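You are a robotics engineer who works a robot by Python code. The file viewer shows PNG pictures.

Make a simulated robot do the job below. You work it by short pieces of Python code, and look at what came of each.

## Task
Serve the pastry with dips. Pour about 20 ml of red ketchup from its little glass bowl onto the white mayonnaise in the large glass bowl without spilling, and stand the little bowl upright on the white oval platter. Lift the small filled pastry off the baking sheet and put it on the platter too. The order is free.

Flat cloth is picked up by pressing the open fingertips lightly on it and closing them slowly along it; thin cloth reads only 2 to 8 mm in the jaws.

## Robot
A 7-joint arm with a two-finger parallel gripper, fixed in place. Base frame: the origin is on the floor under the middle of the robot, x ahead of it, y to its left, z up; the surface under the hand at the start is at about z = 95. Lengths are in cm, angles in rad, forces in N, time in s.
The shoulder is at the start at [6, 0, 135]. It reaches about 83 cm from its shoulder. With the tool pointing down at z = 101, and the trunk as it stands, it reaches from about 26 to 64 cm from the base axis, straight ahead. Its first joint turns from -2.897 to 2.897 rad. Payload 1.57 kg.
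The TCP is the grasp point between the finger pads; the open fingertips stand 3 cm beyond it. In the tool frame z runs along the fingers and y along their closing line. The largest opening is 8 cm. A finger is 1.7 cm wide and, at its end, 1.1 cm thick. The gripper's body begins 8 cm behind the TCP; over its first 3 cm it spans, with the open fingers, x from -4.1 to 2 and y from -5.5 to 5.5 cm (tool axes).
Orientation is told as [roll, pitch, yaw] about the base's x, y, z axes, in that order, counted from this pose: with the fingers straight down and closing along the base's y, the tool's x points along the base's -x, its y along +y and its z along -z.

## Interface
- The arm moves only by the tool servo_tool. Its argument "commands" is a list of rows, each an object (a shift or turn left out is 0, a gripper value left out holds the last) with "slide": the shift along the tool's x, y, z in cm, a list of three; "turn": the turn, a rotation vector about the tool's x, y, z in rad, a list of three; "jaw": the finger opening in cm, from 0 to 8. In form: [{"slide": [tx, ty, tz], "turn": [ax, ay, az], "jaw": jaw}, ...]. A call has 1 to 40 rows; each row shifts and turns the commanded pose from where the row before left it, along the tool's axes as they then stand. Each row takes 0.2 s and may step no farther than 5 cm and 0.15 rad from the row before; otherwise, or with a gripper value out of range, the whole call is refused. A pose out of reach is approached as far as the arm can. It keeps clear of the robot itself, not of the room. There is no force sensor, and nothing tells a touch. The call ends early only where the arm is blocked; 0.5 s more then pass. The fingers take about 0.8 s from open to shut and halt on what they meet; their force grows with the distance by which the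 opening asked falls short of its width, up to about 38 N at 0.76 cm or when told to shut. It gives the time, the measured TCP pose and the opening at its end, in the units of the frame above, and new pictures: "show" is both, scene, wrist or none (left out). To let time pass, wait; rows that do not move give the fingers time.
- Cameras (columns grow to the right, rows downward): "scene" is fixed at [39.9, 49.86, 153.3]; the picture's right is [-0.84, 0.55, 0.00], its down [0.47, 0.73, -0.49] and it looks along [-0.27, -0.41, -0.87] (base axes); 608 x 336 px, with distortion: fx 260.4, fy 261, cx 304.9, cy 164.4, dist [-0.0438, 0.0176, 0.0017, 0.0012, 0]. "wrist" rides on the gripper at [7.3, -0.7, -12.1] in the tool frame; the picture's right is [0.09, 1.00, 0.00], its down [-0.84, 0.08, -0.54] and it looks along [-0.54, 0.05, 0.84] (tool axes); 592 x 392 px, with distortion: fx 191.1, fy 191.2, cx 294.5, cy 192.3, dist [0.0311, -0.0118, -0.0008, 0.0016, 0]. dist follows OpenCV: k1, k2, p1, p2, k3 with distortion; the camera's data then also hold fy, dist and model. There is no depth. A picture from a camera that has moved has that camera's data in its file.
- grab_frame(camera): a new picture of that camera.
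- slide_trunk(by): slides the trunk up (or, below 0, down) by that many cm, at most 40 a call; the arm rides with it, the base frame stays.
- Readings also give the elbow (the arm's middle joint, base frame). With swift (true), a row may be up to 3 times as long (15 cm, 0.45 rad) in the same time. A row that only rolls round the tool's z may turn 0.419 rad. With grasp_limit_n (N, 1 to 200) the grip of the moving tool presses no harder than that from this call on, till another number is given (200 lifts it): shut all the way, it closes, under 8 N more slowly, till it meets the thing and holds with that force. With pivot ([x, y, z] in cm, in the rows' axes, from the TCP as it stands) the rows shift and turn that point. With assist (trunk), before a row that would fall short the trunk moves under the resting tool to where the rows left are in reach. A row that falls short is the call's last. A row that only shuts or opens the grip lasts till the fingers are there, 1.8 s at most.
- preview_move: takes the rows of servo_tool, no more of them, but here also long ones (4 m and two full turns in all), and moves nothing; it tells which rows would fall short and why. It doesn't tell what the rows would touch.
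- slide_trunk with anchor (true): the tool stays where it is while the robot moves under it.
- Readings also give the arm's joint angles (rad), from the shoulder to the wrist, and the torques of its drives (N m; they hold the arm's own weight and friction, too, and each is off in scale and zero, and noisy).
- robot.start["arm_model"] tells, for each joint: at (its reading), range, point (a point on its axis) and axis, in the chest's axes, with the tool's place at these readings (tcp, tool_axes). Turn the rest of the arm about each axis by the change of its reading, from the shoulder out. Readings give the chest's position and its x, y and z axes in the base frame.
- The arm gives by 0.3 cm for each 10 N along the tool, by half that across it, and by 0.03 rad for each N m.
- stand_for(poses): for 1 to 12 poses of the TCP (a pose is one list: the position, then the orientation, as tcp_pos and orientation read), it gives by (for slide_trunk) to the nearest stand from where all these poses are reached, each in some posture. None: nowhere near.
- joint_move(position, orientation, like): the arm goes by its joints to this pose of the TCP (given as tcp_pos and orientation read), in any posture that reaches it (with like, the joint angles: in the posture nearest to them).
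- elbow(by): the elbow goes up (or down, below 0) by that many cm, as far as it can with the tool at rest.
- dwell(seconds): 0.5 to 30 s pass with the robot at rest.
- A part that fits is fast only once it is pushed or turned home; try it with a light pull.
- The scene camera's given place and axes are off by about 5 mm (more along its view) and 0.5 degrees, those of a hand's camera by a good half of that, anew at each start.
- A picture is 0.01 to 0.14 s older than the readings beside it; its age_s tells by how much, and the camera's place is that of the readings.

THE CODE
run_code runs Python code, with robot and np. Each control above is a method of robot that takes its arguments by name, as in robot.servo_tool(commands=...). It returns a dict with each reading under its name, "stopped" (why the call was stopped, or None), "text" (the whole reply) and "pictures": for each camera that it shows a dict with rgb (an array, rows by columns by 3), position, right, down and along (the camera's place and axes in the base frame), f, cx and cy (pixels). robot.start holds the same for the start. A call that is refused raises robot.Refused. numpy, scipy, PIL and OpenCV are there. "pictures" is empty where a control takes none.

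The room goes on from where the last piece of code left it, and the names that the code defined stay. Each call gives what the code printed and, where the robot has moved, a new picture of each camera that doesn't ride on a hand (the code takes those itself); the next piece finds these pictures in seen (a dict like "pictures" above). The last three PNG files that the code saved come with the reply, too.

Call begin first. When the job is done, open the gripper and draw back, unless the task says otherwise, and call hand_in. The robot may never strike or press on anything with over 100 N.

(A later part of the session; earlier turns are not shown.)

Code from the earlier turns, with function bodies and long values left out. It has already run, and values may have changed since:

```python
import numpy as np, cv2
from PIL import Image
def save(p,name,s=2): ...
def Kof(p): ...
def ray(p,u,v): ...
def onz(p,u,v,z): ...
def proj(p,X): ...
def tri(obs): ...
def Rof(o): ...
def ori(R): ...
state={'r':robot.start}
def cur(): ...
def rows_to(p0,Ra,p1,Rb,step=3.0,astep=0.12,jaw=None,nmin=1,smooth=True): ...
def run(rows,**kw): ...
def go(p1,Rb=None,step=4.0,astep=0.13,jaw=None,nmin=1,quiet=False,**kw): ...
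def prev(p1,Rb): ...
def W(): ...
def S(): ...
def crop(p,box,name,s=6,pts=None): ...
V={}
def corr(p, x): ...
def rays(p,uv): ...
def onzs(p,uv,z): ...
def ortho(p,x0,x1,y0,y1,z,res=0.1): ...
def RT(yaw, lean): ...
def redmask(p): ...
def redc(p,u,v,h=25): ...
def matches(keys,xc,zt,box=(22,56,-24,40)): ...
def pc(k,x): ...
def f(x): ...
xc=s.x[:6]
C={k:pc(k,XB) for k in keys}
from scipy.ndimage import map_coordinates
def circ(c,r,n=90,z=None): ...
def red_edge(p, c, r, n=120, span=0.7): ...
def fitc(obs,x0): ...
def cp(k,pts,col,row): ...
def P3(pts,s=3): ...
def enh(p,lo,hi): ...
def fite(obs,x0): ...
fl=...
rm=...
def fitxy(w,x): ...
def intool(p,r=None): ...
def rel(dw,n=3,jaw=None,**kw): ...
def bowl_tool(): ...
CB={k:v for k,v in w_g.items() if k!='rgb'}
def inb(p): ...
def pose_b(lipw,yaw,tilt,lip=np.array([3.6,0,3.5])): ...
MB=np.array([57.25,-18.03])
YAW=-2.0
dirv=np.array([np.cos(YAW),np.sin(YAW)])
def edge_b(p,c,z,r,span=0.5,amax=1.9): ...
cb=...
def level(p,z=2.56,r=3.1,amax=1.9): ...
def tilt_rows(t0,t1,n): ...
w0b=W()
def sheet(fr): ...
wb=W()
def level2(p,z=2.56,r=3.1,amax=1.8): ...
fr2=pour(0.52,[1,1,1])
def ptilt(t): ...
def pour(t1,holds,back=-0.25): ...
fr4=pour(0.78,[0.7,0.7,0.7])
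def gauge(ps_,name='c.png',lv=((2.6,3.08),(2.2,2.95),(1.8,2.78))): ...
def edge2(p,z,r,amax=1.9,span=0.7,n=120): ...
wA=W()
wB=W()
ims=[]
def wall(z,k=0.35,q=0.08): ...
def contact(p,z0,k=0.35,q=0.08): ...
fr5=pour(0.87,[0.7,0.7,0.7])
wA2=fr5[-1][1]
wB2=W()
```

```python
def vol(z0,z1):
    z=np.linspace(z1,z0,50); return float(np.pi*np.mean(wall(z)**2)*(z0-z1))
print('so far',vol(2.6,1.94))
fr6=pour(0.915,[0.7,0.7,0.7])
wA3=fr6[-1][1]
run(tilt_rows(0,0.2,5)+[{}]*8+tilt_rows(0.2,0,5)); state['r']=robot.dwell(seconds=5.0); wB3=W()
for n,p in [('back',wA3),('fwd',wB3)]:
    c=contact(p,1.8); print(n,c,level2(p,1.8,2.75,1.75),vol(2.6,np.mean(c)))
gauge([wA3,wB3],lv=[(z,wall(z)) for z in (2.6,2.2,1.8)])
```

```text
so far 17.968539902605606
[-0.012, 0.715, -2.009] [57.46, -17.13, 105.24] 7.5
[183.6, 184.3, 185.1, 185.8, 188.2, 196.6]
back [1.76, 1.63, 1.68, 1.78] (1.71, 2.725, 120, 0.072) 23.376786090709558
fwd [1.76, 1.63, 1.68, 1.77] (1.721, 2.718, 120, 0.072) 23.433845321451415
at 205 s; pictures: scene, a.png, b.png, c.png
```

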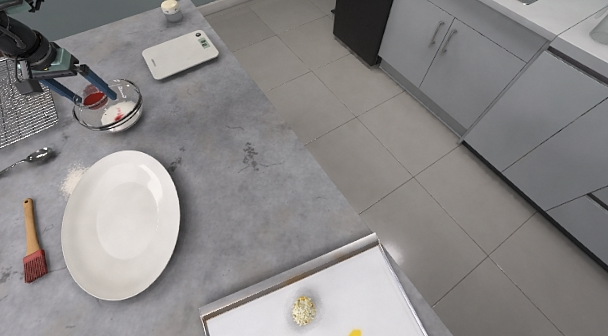

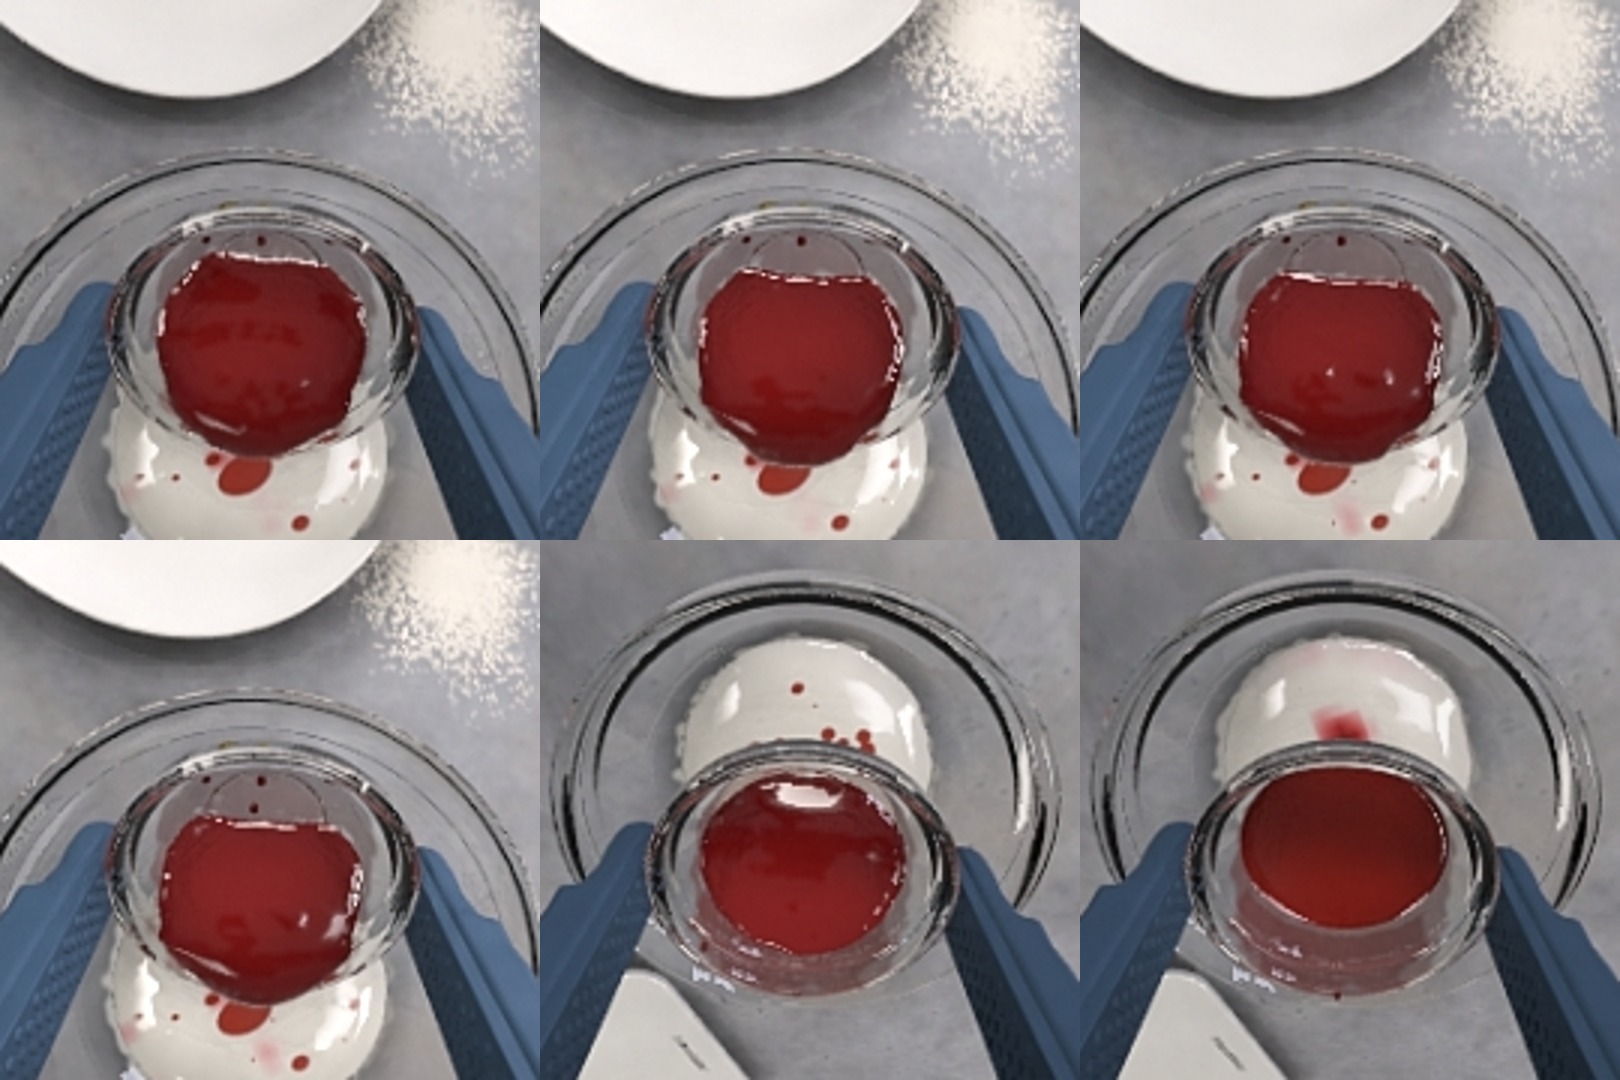

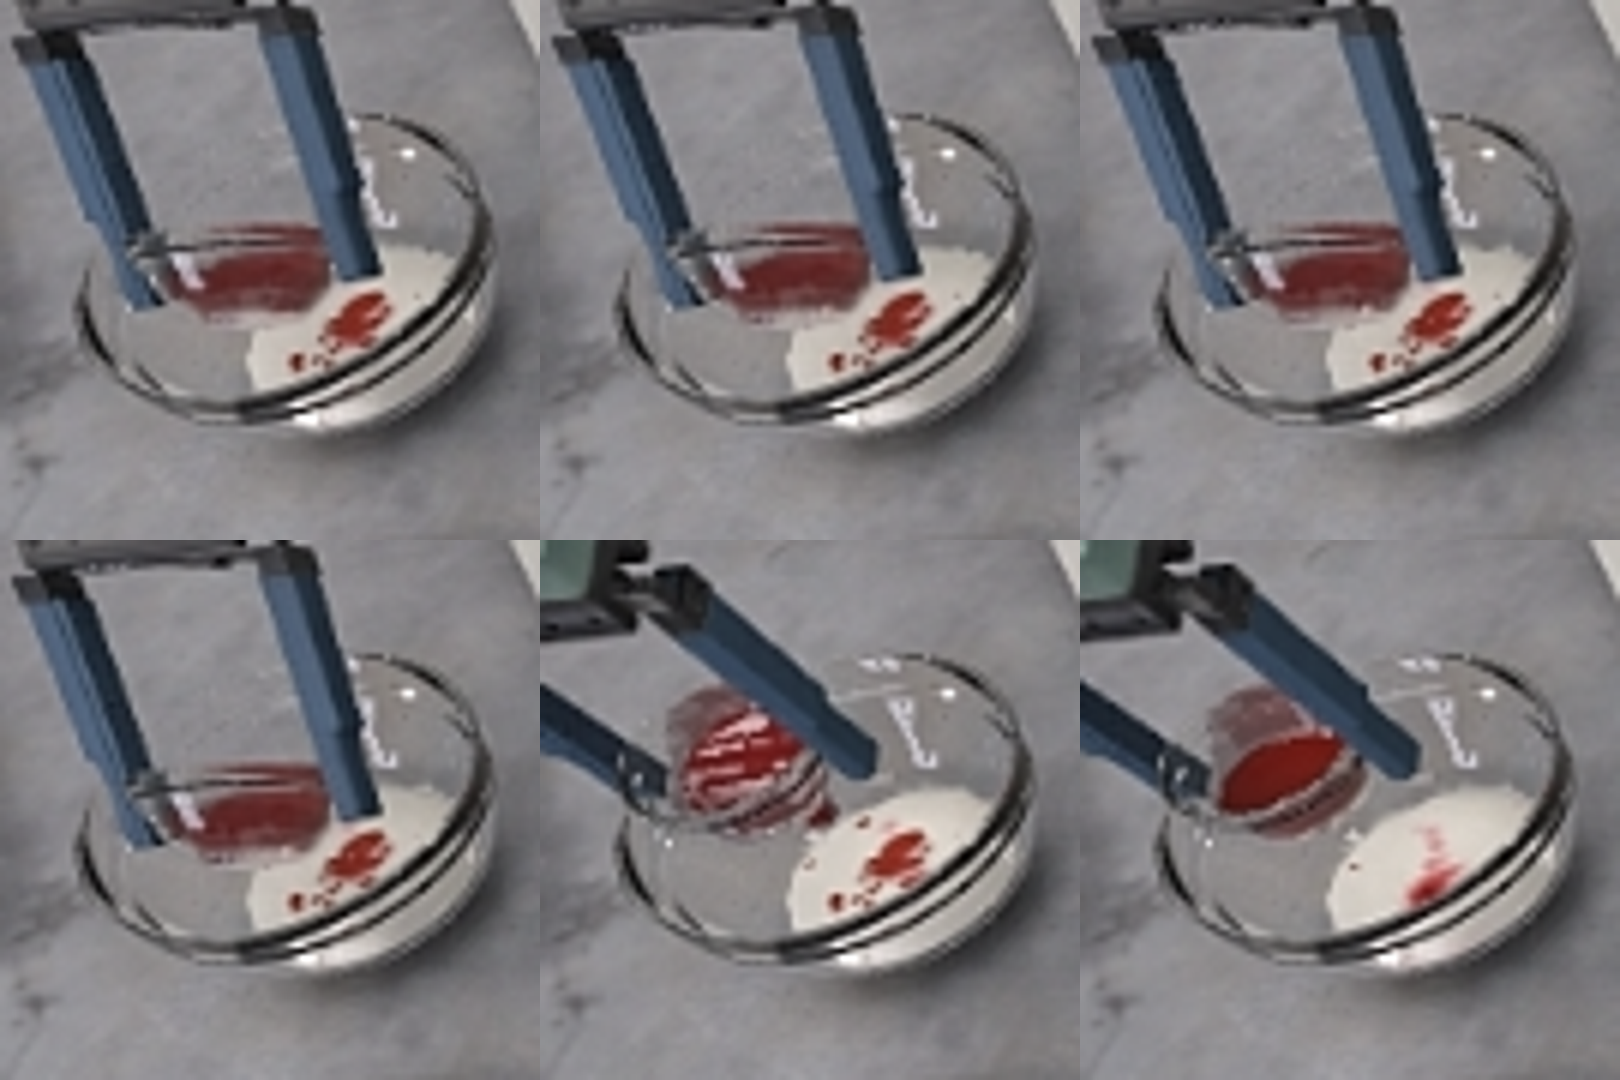

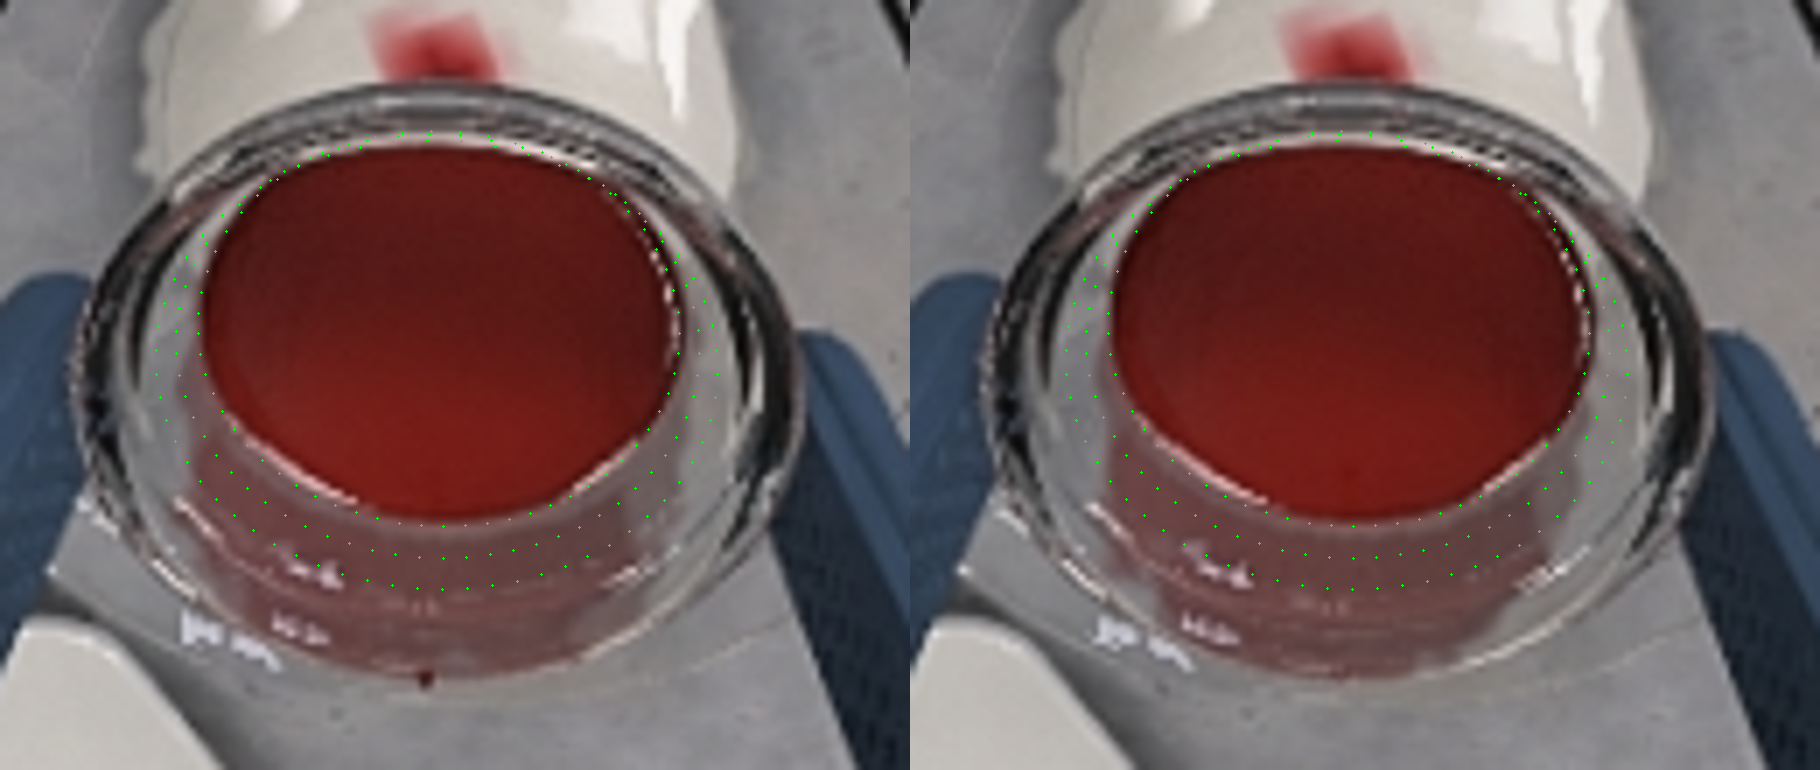

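```python
state['r']=robot.dwell(seconds=10)
rel([0,0,3.0],6)
state['r']=robot.dwell(seconds=8)
w=W(); s_=S()
crop(w,(180,20,420,260),'a.png',5); crop(s_,(50,50,170,150),'b.png',9)
print(contact(w,1.8))
```

```text
t 216.9 tcp [58.38, -15.39, 111.59] ori [-0.006, -0.201, -2.005] open 7.5 q [0.7, 1.616, -1.658, 0.991, -1.632, 1.662, -0.85] elbow [30.69, -17.0, 135.05]
[1.72, 1.63, 1.68, 1.76]
at 225 s; pictures: scene, a.png, b.png
```

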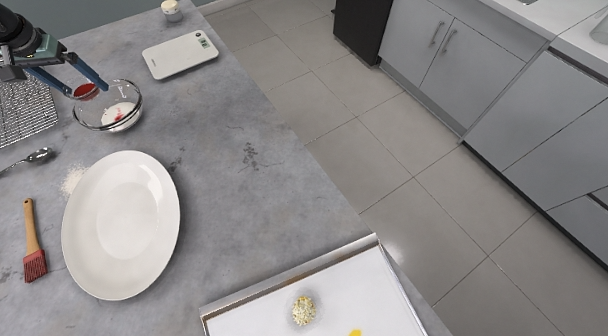

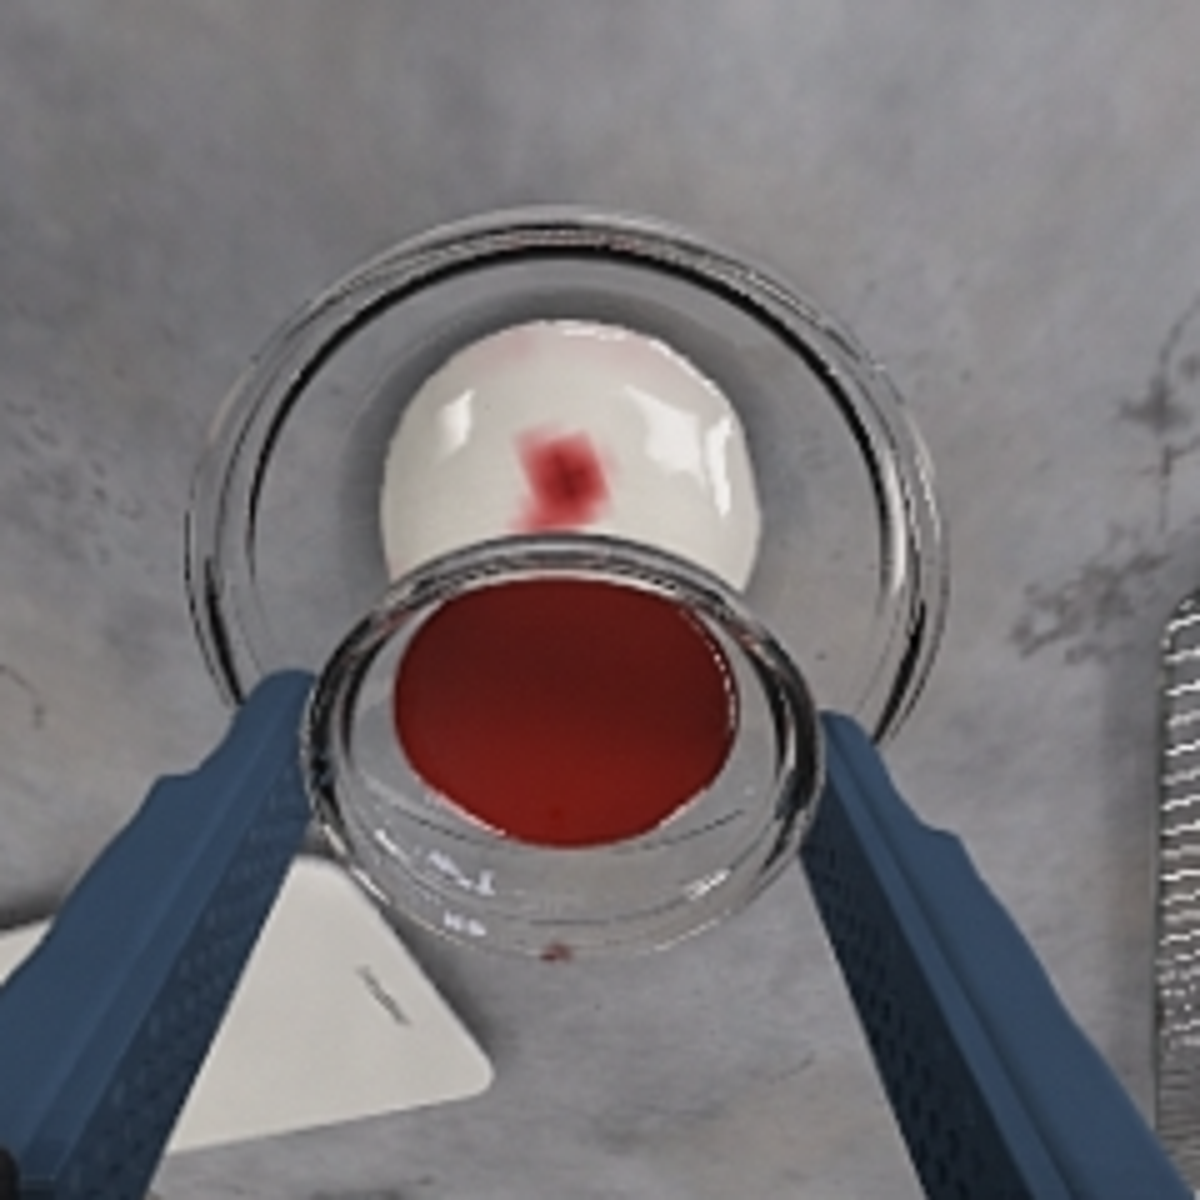

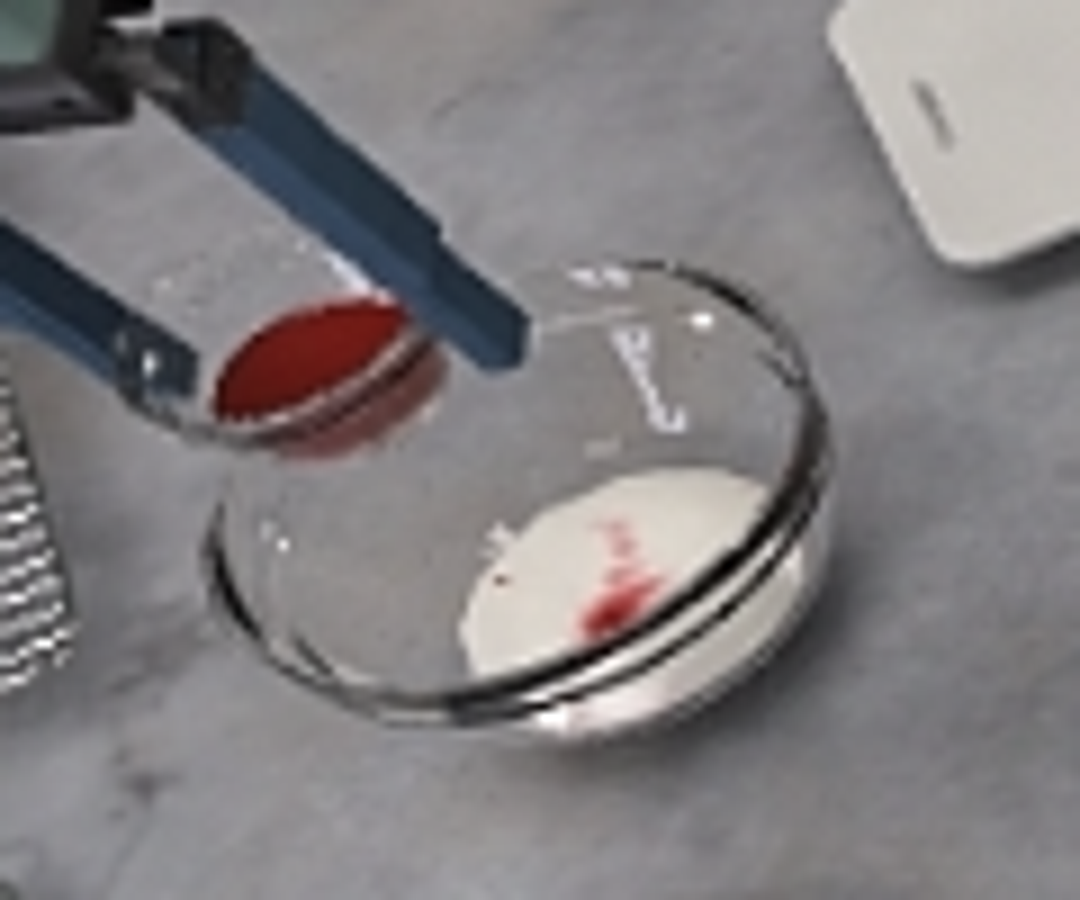

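```python
def pose_base(b,yaw): return pose_b(b,yaw,0,lip=np.zeros(3))
PB=np.array([63.2,8.6])
p,R=pose_base([*PB,107],-0.1); prev(p,R)
go(p,R,nmin=36)
go(*pose_base([*PB,98.0],-0.1),nmin=12)
w=corr(W(),xc)
def ell(x,n=80):
    th=np.linspace(0,2*np.pi,n); c,s_=np.cos(x[5]),np.sin(x[5]); a=x[3]*np.cos(th);b=x[4]*np.sin(th)
    return np.stack([x[0]+a*c-b*s_,x[1]+a*s_+b*c,0*th+x[2]],1)
crop(w,(0,0,592,300),'a.png',3,np.vstack([proj(w,ell(fl)),proj(w,ell(rm))]))
print(state['r']['text'])
```

```text
every row is in reach
t 232.3 tcp [63.11, 8.42, 111.25] ori [-0.003, -0.194, -0.104] open 7.5 q [0.41, 1.564, -1.609, 1.157, -1.712, 1.41, -2.276] elbow [34.61, -9.21, 134.29]
t 235.0 tcp [63.14, 8.71, 101.97] ori [-0.007, -0.199, -0.098] open 7.5 q [0.374, 1.422, -1.707, 1.087, -1.799, 1.257, -2.274] elbow [34.95, -8.03, 129.86]
time: 235.0
tcp_pos: [63.14, 8.71, 101.97]
orientation: [-0.007, -0.199, -0.098]
opening: 7.5
joint angles: [0.374, 1.422, -1.707, 1.087, -1.799, 1.257, -2.274]
joint torques: [0.42, 13.9, 5.12, -0.11, -0.13, -0.27, 0.05]
elbow: [34.95, -8.03, 129.86]
joints allow a turn about the tool's z of: [5.411, -0.698]
trunk travel left (down, up): [-72.2, 26.8]
chest position: [0.07, -0.03, 134.65]
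chest axes: [[1.0, 0.0, -0.0001], [0.0, 1.0, 0.0], [0.0001, 0.0, 1.0]]
at 235 s; pictures: scene, a.png
```

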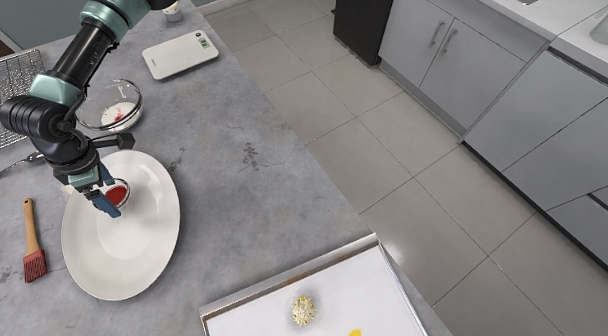

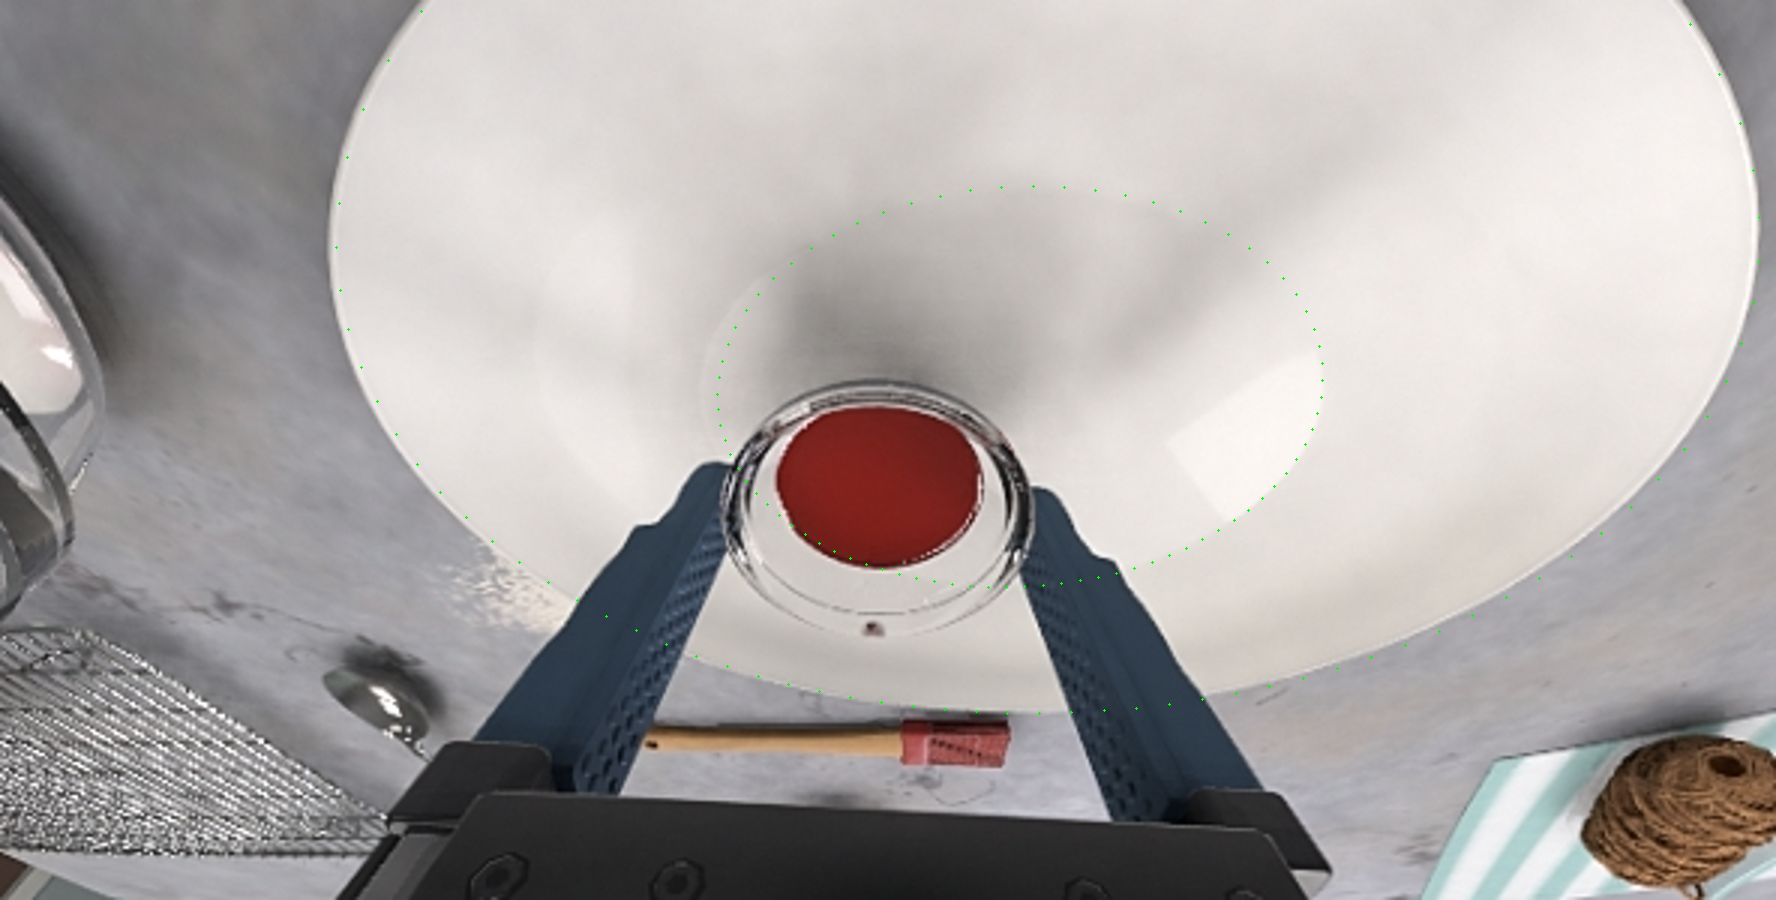

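```python
rel([0,0,-1.2],5)
base=[]
for i in range(10):
    r=rel([0,0,-0.13],1,quiet=True)
    tq=r['joint torques']; print(i,r['tcp_pos'],r['orientation'],tq)
    if len(base)>=2 and tq[1]<np.median(base)-1.0: print('contact'); break
    base.append(tq[1])
w=W(); crop(w,(200,100,390,240),'a.png',6)
```

```text
t 236.9 tcp [63.1, 8.62, 100.72] ori [-0.009, -0.197, -0.098] open 7.5 q [0.365, 1.403, -1.716, 1.063, -1.808, 1.236, -2.283] elbow [34.51, -7.64, 129.4]
0 [63.15, 8.77, 100.61] [-0.007, -0.197, -0.098] [-0.35, 13.85, 4.89, -0.45, -0.21, -0.32, 0.04]
1 [63.09, 8.7, 100.54] [-0.007, -0.197, -0.098] [-0.49, 13.71, 4.8, -0.41, -0.22, -0.32, 0.05]
2 [63.09, 8.69, 100.52] [-0.007, -0.199, -0.098] [-0.84, 13.63, 4.59, -0.75, -0.15, -0.35, -0.04]
3 [63.05, 8.67, 100.26] [-0.007, -0.199, -0.098] [-0.53, 13.69, 4.94, -0.3, -0.14, -0.31, 0.02]
4 [63.03, 8.63, 100.0] [-0.007, -0.199, -0.098] [0.44, 13.86, 4.92, -0.36, -0.18, -0.31, 0.07]
5 [63.04, 8.61, 99.99] [-0.007, -0.199, -0.098] [-0.95, 13.63, 4.9, -0.83, -0.13, -0.38, -0.04]
6 [63.03, 8.68, 100.05] [-0.007, -0.199, -0.098] [-0.52, 13.87, 4.85, -0.41, -0.22, -0.37, 0.06]
7 [63.01, 8.7, 100.0] [-0.007, -0.201, -0.098] [-0.14, 12.44, 3.72, 0.07, 0.13, -0.06, 0.06]
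contact
at 241 s; pictures: scene, a.png
```

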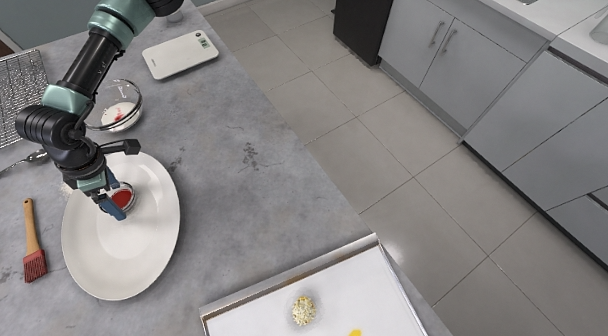

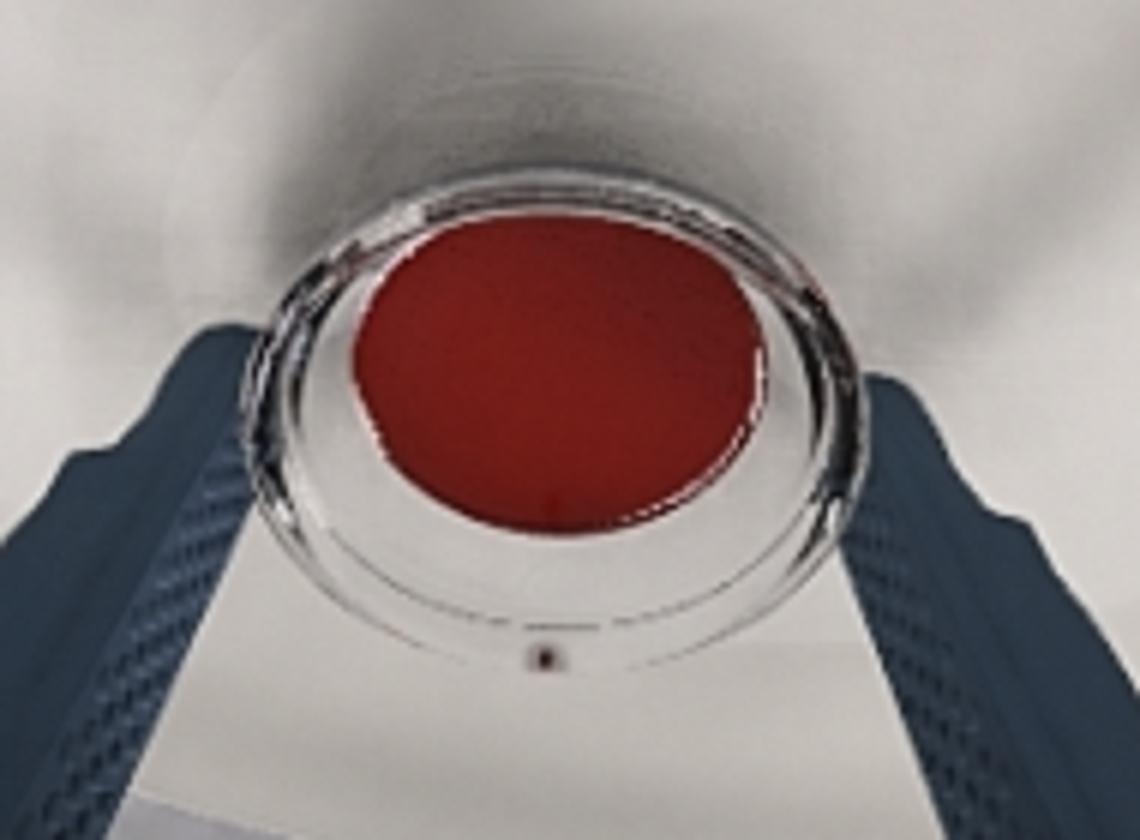

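```python
r=run([{'jaw':8.0},{},{},{}]); print(r['opening'],r['tcp_pos'])
wo=W()
rel([-0.5,0,3.0],10)
rel([-1,0,6.0],6)
w=corr(W(),xc)
Image.fromarray(np.hstack([crop(wo,(200,60,390,240),None,4),crop(w,(200,60,390,240),None,4)])).save('a.png')
print(fitxy(w,[63.1,8.7,97.77,2.75]))
V['b1']=w
```

```text
7.97 [63.03, 8.54, 99.75]
t 244.7 tcp [62.55, 8.57, 102.7] ori [-0.006, -0.2, -0.1] open 7.97 q [0.398, 1.438, -1.709, 1.136, -1.796, 1.265, -2.25] elbow [34.23, -8.63, 130.39]
t 246.3 tcp [61.57, 8.65, 108.62] ori [-0.006, -0.2, -0.1] open 7.97 q [0.45, 1.541, -1.66, 1.258, -1.738, 1.361, -2.208] elbow [34.6, -10.48, 133.78]
(array([62.95,  8.52, 97.77,  2.72]), 29, np.float64(0.015634902201579065))
at 246 s; pictures: scene, a.png
```

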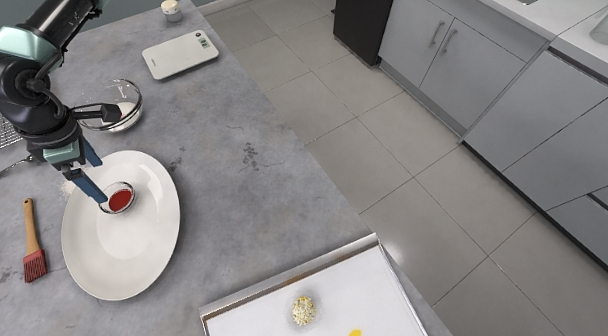

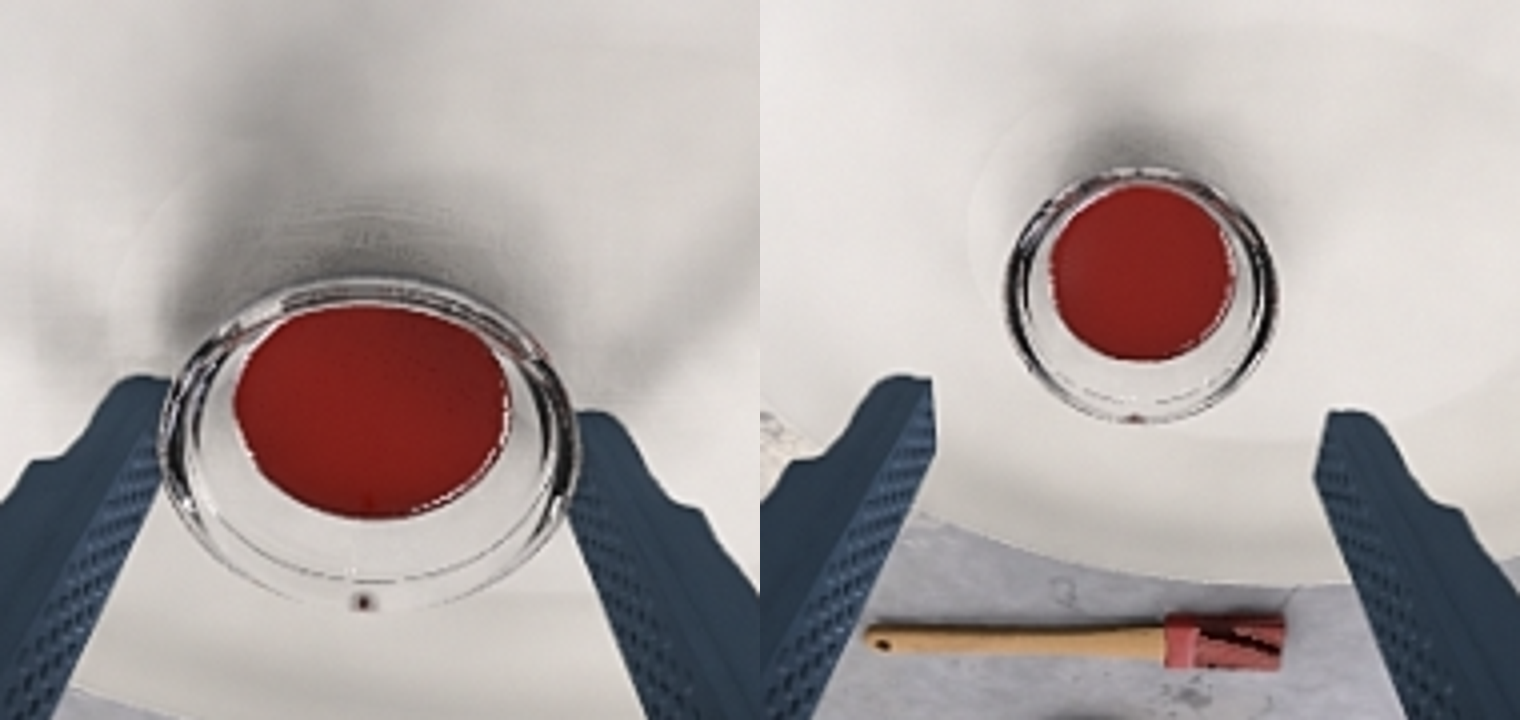

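```python
go([55,20,114],RT(0.2,0.2),quiet=True)
go([36,44,112],RT(0.9,0.3)); V['q1']=corr(W(),xc)
go([39.6,50,110],RT(0.9,0.25)); V['q2']=corr(W(),xc)
go([36,48,109],RT(0.0,0.3)); V['q3']=corr(W(),xc)
go([36,45,107],RT(0.9,0.6)); V['q4']=corr(W(),xc)
ims=[]
for k in ['q1','q2','q3','q4']:
    u,v=proj(V[k],[39.6,50,98])[0].astype(int); print(k,u,v)
    ims.append(crop(V[k],(u-45,v-45,u+45,v+45),None,7))
Image.fromarray(np.vstack([np.hstack(ims[:2]),np.hstack(ims[2:])])).save('a.png'); save(V['q2'],'b.png',2)
```

```text
t 250.6 tcp [36.26, 43.85, 111.98] ori [0.002, -0.297, 0.899] open 7.97 q [-0.19, 1.618, -1.63, 1.574, -1.756, 1.319, -2.241] elbow [34.97, 8.59, 135.04]
t 251.6 tcp [39.55, 49.89, 110.15] ori [0.002, -0.256, 0.897] open 7.97 q [-0.443, 1.566, -1.637, 1.089, -1.698, 1.304, -2.484] elbow [31.56, 15.77, 133.27]
t 254.2 tcp [35.9, 48.03, 108.87] ori [-0.007, -0.308, 0.006] open 7.97 q [-0.55, 1.587, -1.721, 1.155, -1.801, 1.491, -1.412] elbow [30.0, 18.17, 133.94]
t 256.7 tcp [36.02, 45.15, 106.86] ori [0.004, -0.597, 0.896] open 7.97 q [-0.145, 1.616, -1.871, 1.784, -2.19, 1.016, -1.857] elbow [35.44, 7.32, 134.6]
q1 299 143
q2 295 107
q3 308 136
q4 296 136
at 257 s; pictures: scene, a.png, b.png
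```

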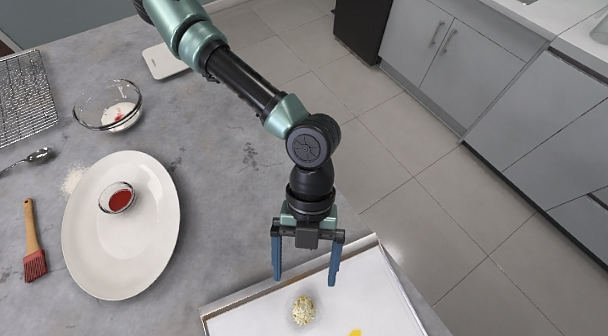

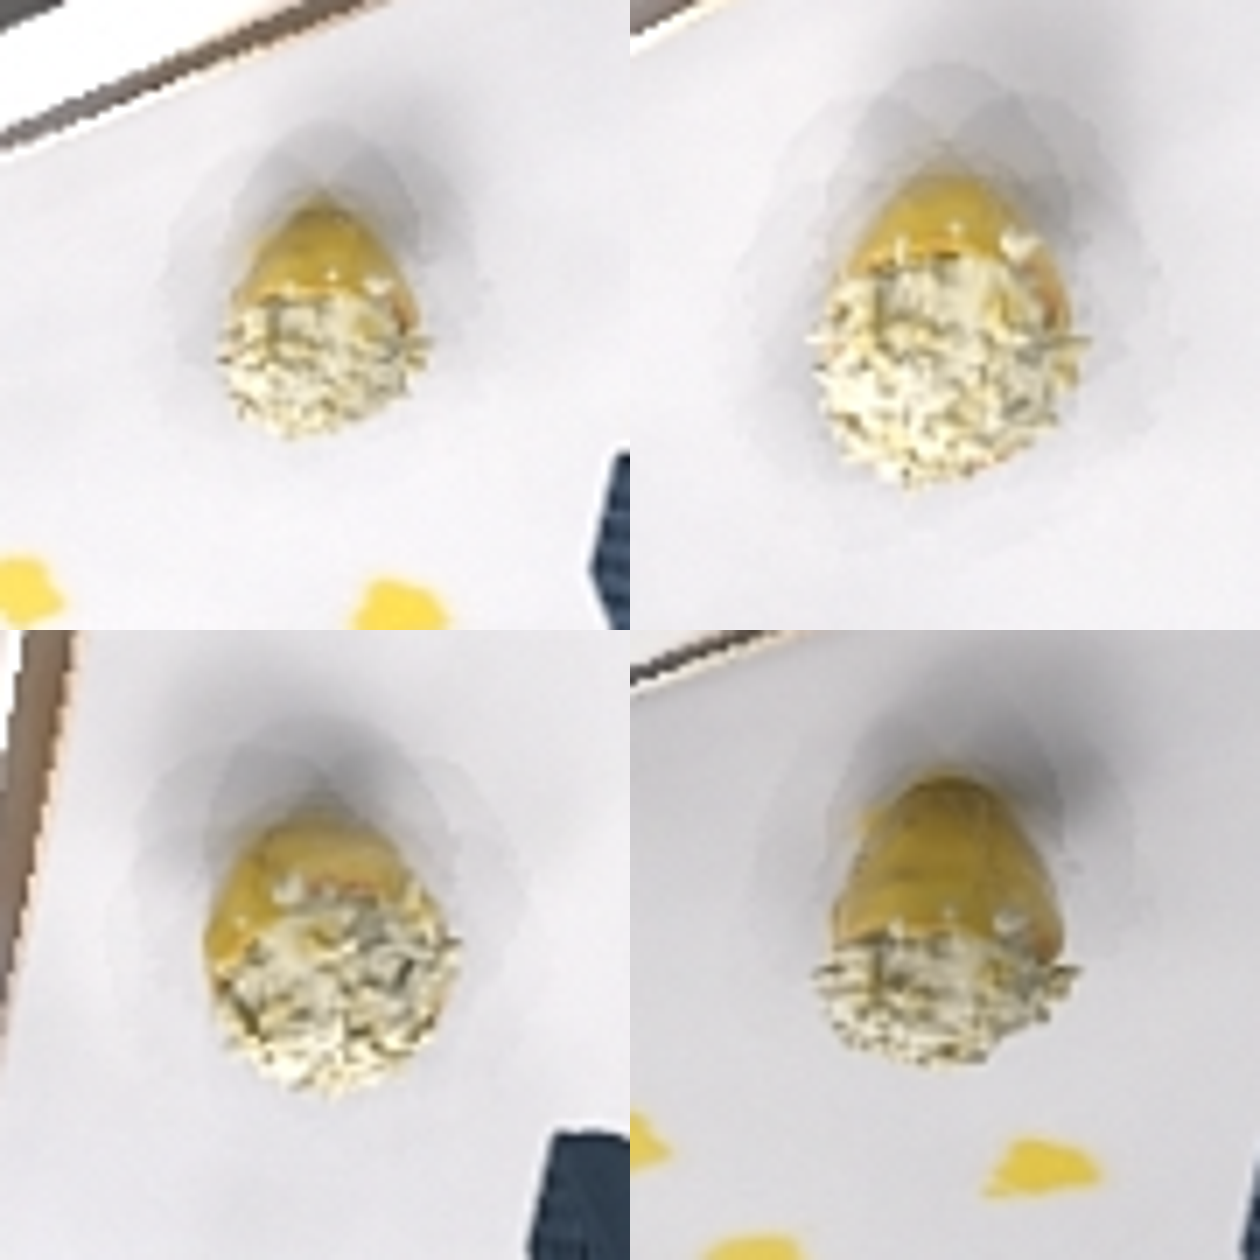

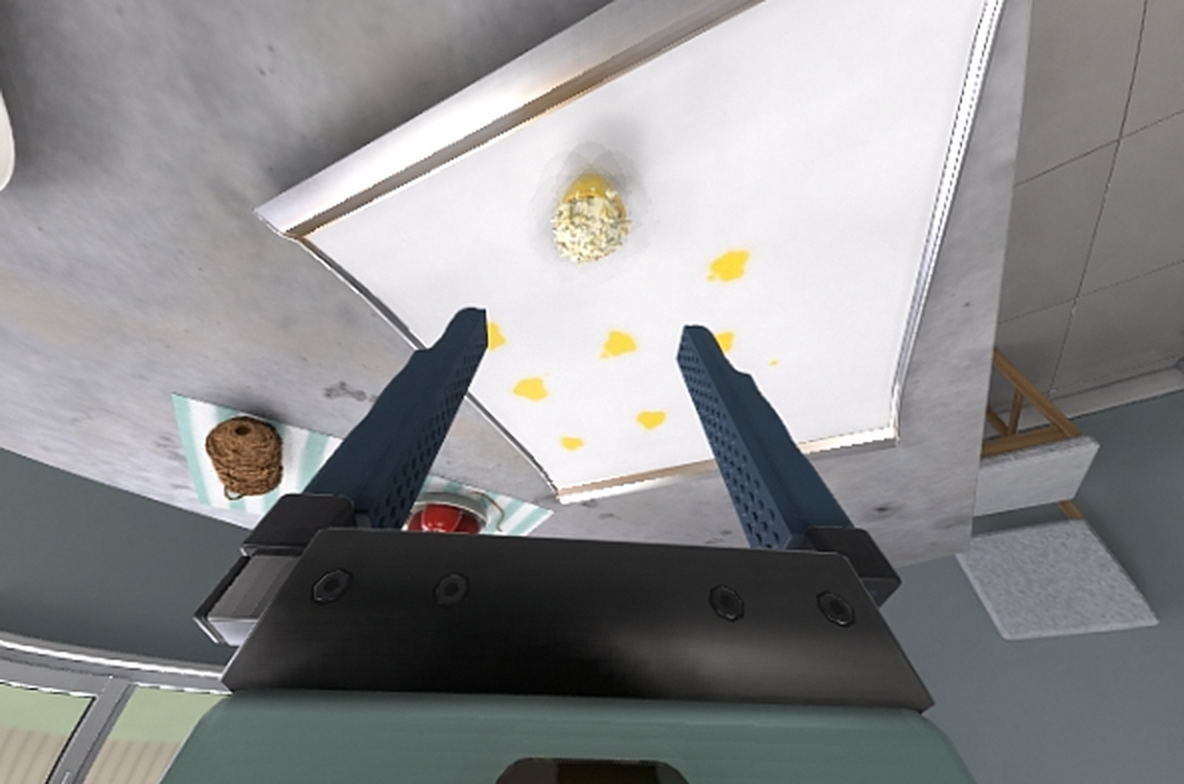

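```python
from scipy import ndimage as ndi
def ymask(p,thr=22):
    im=p['rgb'].astype(float); return ((im[...,0]+im[...,1])/2-im[...,2])>thr
def blobs(p):
    l,n=ndi.label(ymask(p,60)); out=[]
    for i in range(1,n+1):
        yy,xx=np.nonzero(l==i)
        if 30<len(xx)<500: out.append((xx.mean(),yy.mean()))
    return np.array(out)
ref=onzs(V['q2'],blobs(V['q2']),95.6)
for P in ref:
    if np.hypot(P[0]-39.6,P[1]-50)<5: continue
    obs=[]
    for k in ['q1','q2','q3','q4']:
        b=blobs(V[k]); d=np.linalg.norm(b-proj(V[k],P)[0],axis=1)
        if d.min()<3: obs.append((V[k],*b[d.argmin()]))
    if len(obs)>=3: print(tri(obs))
views=[V[k] for k in ['q1','q2','q3','q4']]+[C[k] for k in ['k1','k2','k4','k8','k9']]
g=np.stack(np.meshgrid(np.arange(35,44,.1),np.arange(45.5,54.5,.1),np.arange(95.6,102,.2),indexing='ij'),-1); Pg=g.reshape(-1,3)
cnt=np.zeros(len(Pg))
for p in views:
    m=ndi.binary_fill_holes(ndi.binary_closing(ymask(p,14),iterations=2)); uv=proj(p,Pg)
    cnt+=(map_coordinates(m.astype(float),[uv[:,1],uv[:,0]],order=1,cval=1)<0.5)
occ=(cnt<=0).reshape(g.shape[:3])
for iz in range(0,g.shape[2],2):
    Q=g[:,:,iz][occ[:,:,iz]]
    if len(Q)<10: continue
    c=Q.mean(0); ev,evec=np.linalg.eigh(np.cov(Q[:,:2].T)); 
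    a=Q[:,:2]@[np.cos(.9),np.sin(.9)]; b=Q[:,:2]@[-np.sin(.9),np.cos(.9)]
    print(c,4*np.sqrt(ev),round(np.arctan2(evec[1,1],evec[0,1])%np.pi,2),'along',round(np.ptp(a),1),'across',round(np.ptp(b),1))
```

```text
(array([34.11, 59.33, 95.16]), [0.08, 0.06, 0.06, 0.04])
(array([52.94, 54.63, 95.4 ]), [0.14, 0.34, 0.14, 0.12])
(array([44.42, 61.43, 95.22]), [0.09, 0.06, 0.06, 0.06])
(array([54.69, 61.98, 95.14]), [0.09, 0.05, 0.04])
(array([46.93, 72.59, 95.13]), [0.06, 0.07, 0.08, 0.02])
(array([56.61, 71.57, 95.35]), [0.05, 0.08, 0.08])
[40.24 50.68 95.6 ] [3.03 5.52] 0.94 along 5.7 across 3.4
[40.2  50.58 96.  ] [3.27 5.6 ] 0.92 along 5.9 across 3.6
[40.16 50.52 96.4 ] [3.49 5.61] 0.89 along 5.8 across 3.6
[40.09 50.43 96.8 ] [3.72 5.52] 0.86 along 5.7 across 3.9
[40.01 50.34 97.2 ] [3.89 5.42] 0.86 along 5.6 across 4.0
[39.93 50.26 97.6 ] [4.03 5.29] 0.86 along 5.4 across 4.1
[39.83 50.16 98.  ] [4.17 5.18] 0.88 along 5.3 across 4.2
[39.61 49.96 98.4 ] [4.07 4.75] 1.07 along 5.1 across 4.2
[39.4  49.72 98.8 ] [3.42 4.55] 1.13 along 4.8 across 3.9
[39.26 49.51 99.2 ] [2.73 4.21] 1.14 along 4.5 across 3.2
[39.24 49.16 99.6 ] [1.94 3.76] 1.0 along 3.9 across 2.2
[ 39.41  48.61 100.  ] [0.93 2.49] 0.9 along 2.4 across 1.0
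at 257 s; pictures: none, as the robot has not moved
```

```python
PP=np.array([39.8,50.1]); PY=0.9; PL=0.25; dp=np.array([np.cos(PY),np.sin(PY)])
Rp=RT(PY,PL); tp=np.array([*(PP-0.22*dp),98.9])
go(tp-5*Rp[:,2],Rp,jaw=7.0,nmin=8)
w=corr(W(),xc)
def pe(z,a,b): return ell([*PP,z,a,b,PY],30)
crop(w,(220,90,380,230),'a.png',7,np.vstack([proj(w,pe(98.1,2.5,2.1)),proj(w,pe(95.4,2.0,1.4))]))
```

```text
t 258.5 tcp [39.1, 48.88, 104.0] ori [0.004, -0.253, 0.897] open 6.99 q [-0.429, 1.534, -1.806, 1.127, -1.667, 1.143, -2.433] elbow [31.89, 14.91, 132.57]
at 258 s; pictures: scene, a.png
```

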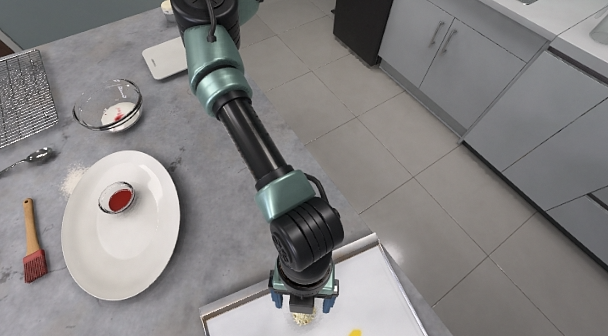

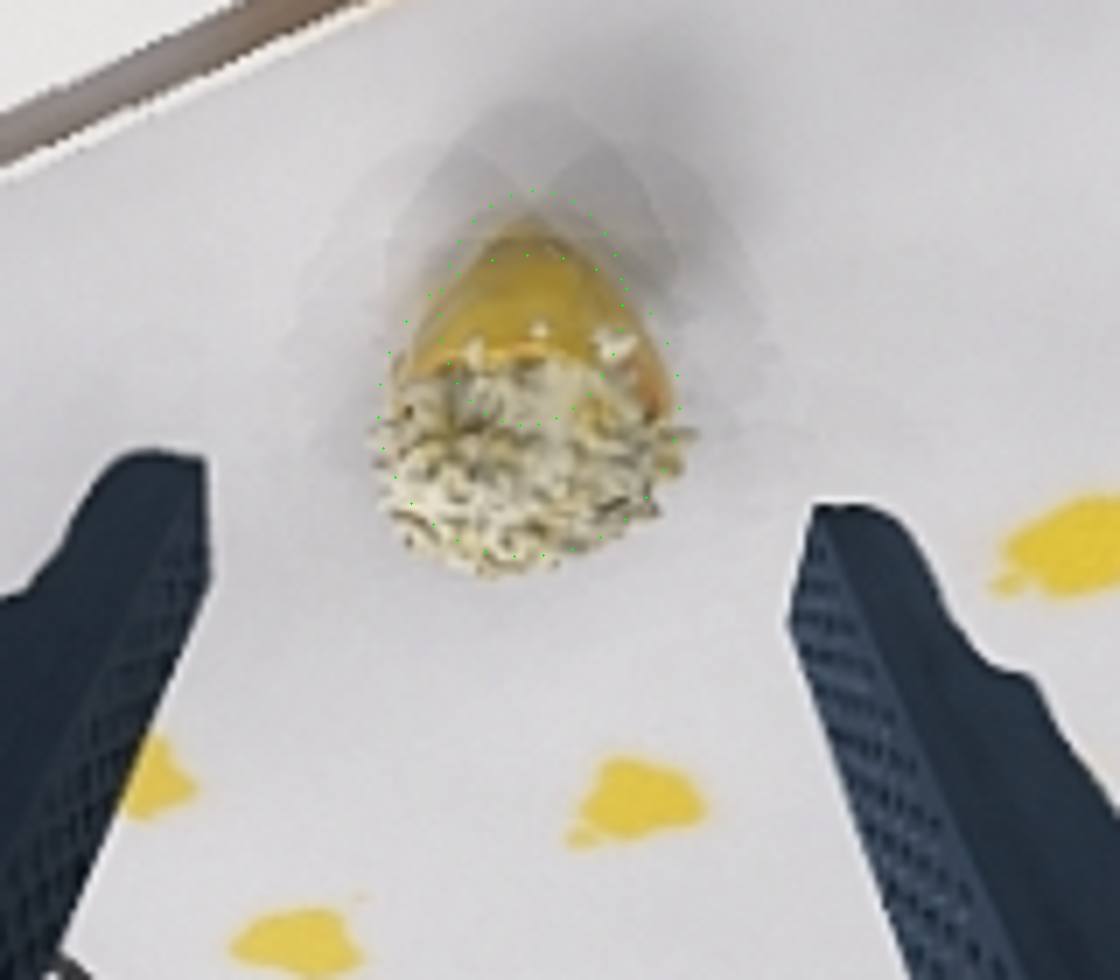

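```python
V['q5']=w
def qc(k,a,b):
    if k=='q5': return (V[k],(a+.5)/7-.5+220,(b+.5)/7-.5+90)
    i=['q1','q2','q3','q4'].index(k); u,v=proj(V[k],[39.6,50,98])[0].astype(int)
    return (V[k],(a-630*(i%2)+.5)/7-.5+u-45,(b-630*(i//2)+.5)/7-.5+v-45)
def show(n,o):
    X,e=tri(o); d=X[:2]-PP; print(n,X,'along',round(d@dp,2),'across',round(d@[-dp[1],dp[0]],2),e)
show('flake',[qc('q5',538,328),qc('q2',955,230),qc('q4',948,912),qc('q1',331,273),qc('q3',240,921)])
show('flake2',[qc('q5',615,347),qc('q2',1017,243),qc('q4',1010,920),qc('q1',378,287),qc('q3',290,890)])
show('right',[qc('q5',697,435),qc('q2',1090,340),qc('q4',1080,970),qc('q1',436,338)])
show('left',[qc('q5',365,437),qc('q2',808,340),qc('q4',810,972),qc('q1',215,357)])
show('base',[qc('q5',530,222),qc('q2',943,168),qc('q4',945,770),qc('q1',322,195)])
```

```text
flake [38.6  48.53 98.77] along -1.97 across -0.03 [0.08, 0.06, 0.08, 0.07, 0.09]
flake2 [37.94 49.28 98.74] along -1.8 across 0.94 [0.11, 0.04, 0.13, 0.1, 0.08]
right [37.85 51.48 98.14] along -0.13 across 2.38 [0.1, 0.07, 0.04, 0.09]
left [41.68 48.89 98.49] along 0.22 across -2.23 [0.02, 0.12, 0.12, 0.25]
base [38.97 48.76 95.4 ] along -1.56 across -0.18 [0.06, 0.09, 0.03, 0.07]
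at 258 s; pictures: none, as the robot has not moved
```

```python
go(np.array([*(PP-0.25*dp),98.9]),Rp,nmin=10)
w=corr(W(),xc); crop(w,(220,100,380,230),'a.png',7,np.vstack([proj(w,pe(98.5,2.2,2.1))])); print(state['r']['joint torques'])
```

```text
t 260.7 tcp [39.5, 49.7, 98.8] ori [-0.004, -0.254, 0.902] open 6.99 q [-0.513, 1.435, -1.838, 0.955, -1.691, 1.068, -2.498] elbow [30.27, 17.24, 129.26]
[0.36, 14.45, 4.25, -0.76, -0.19, -0.43, 0.07]
at 261 s; pictures: scene, a.png
```

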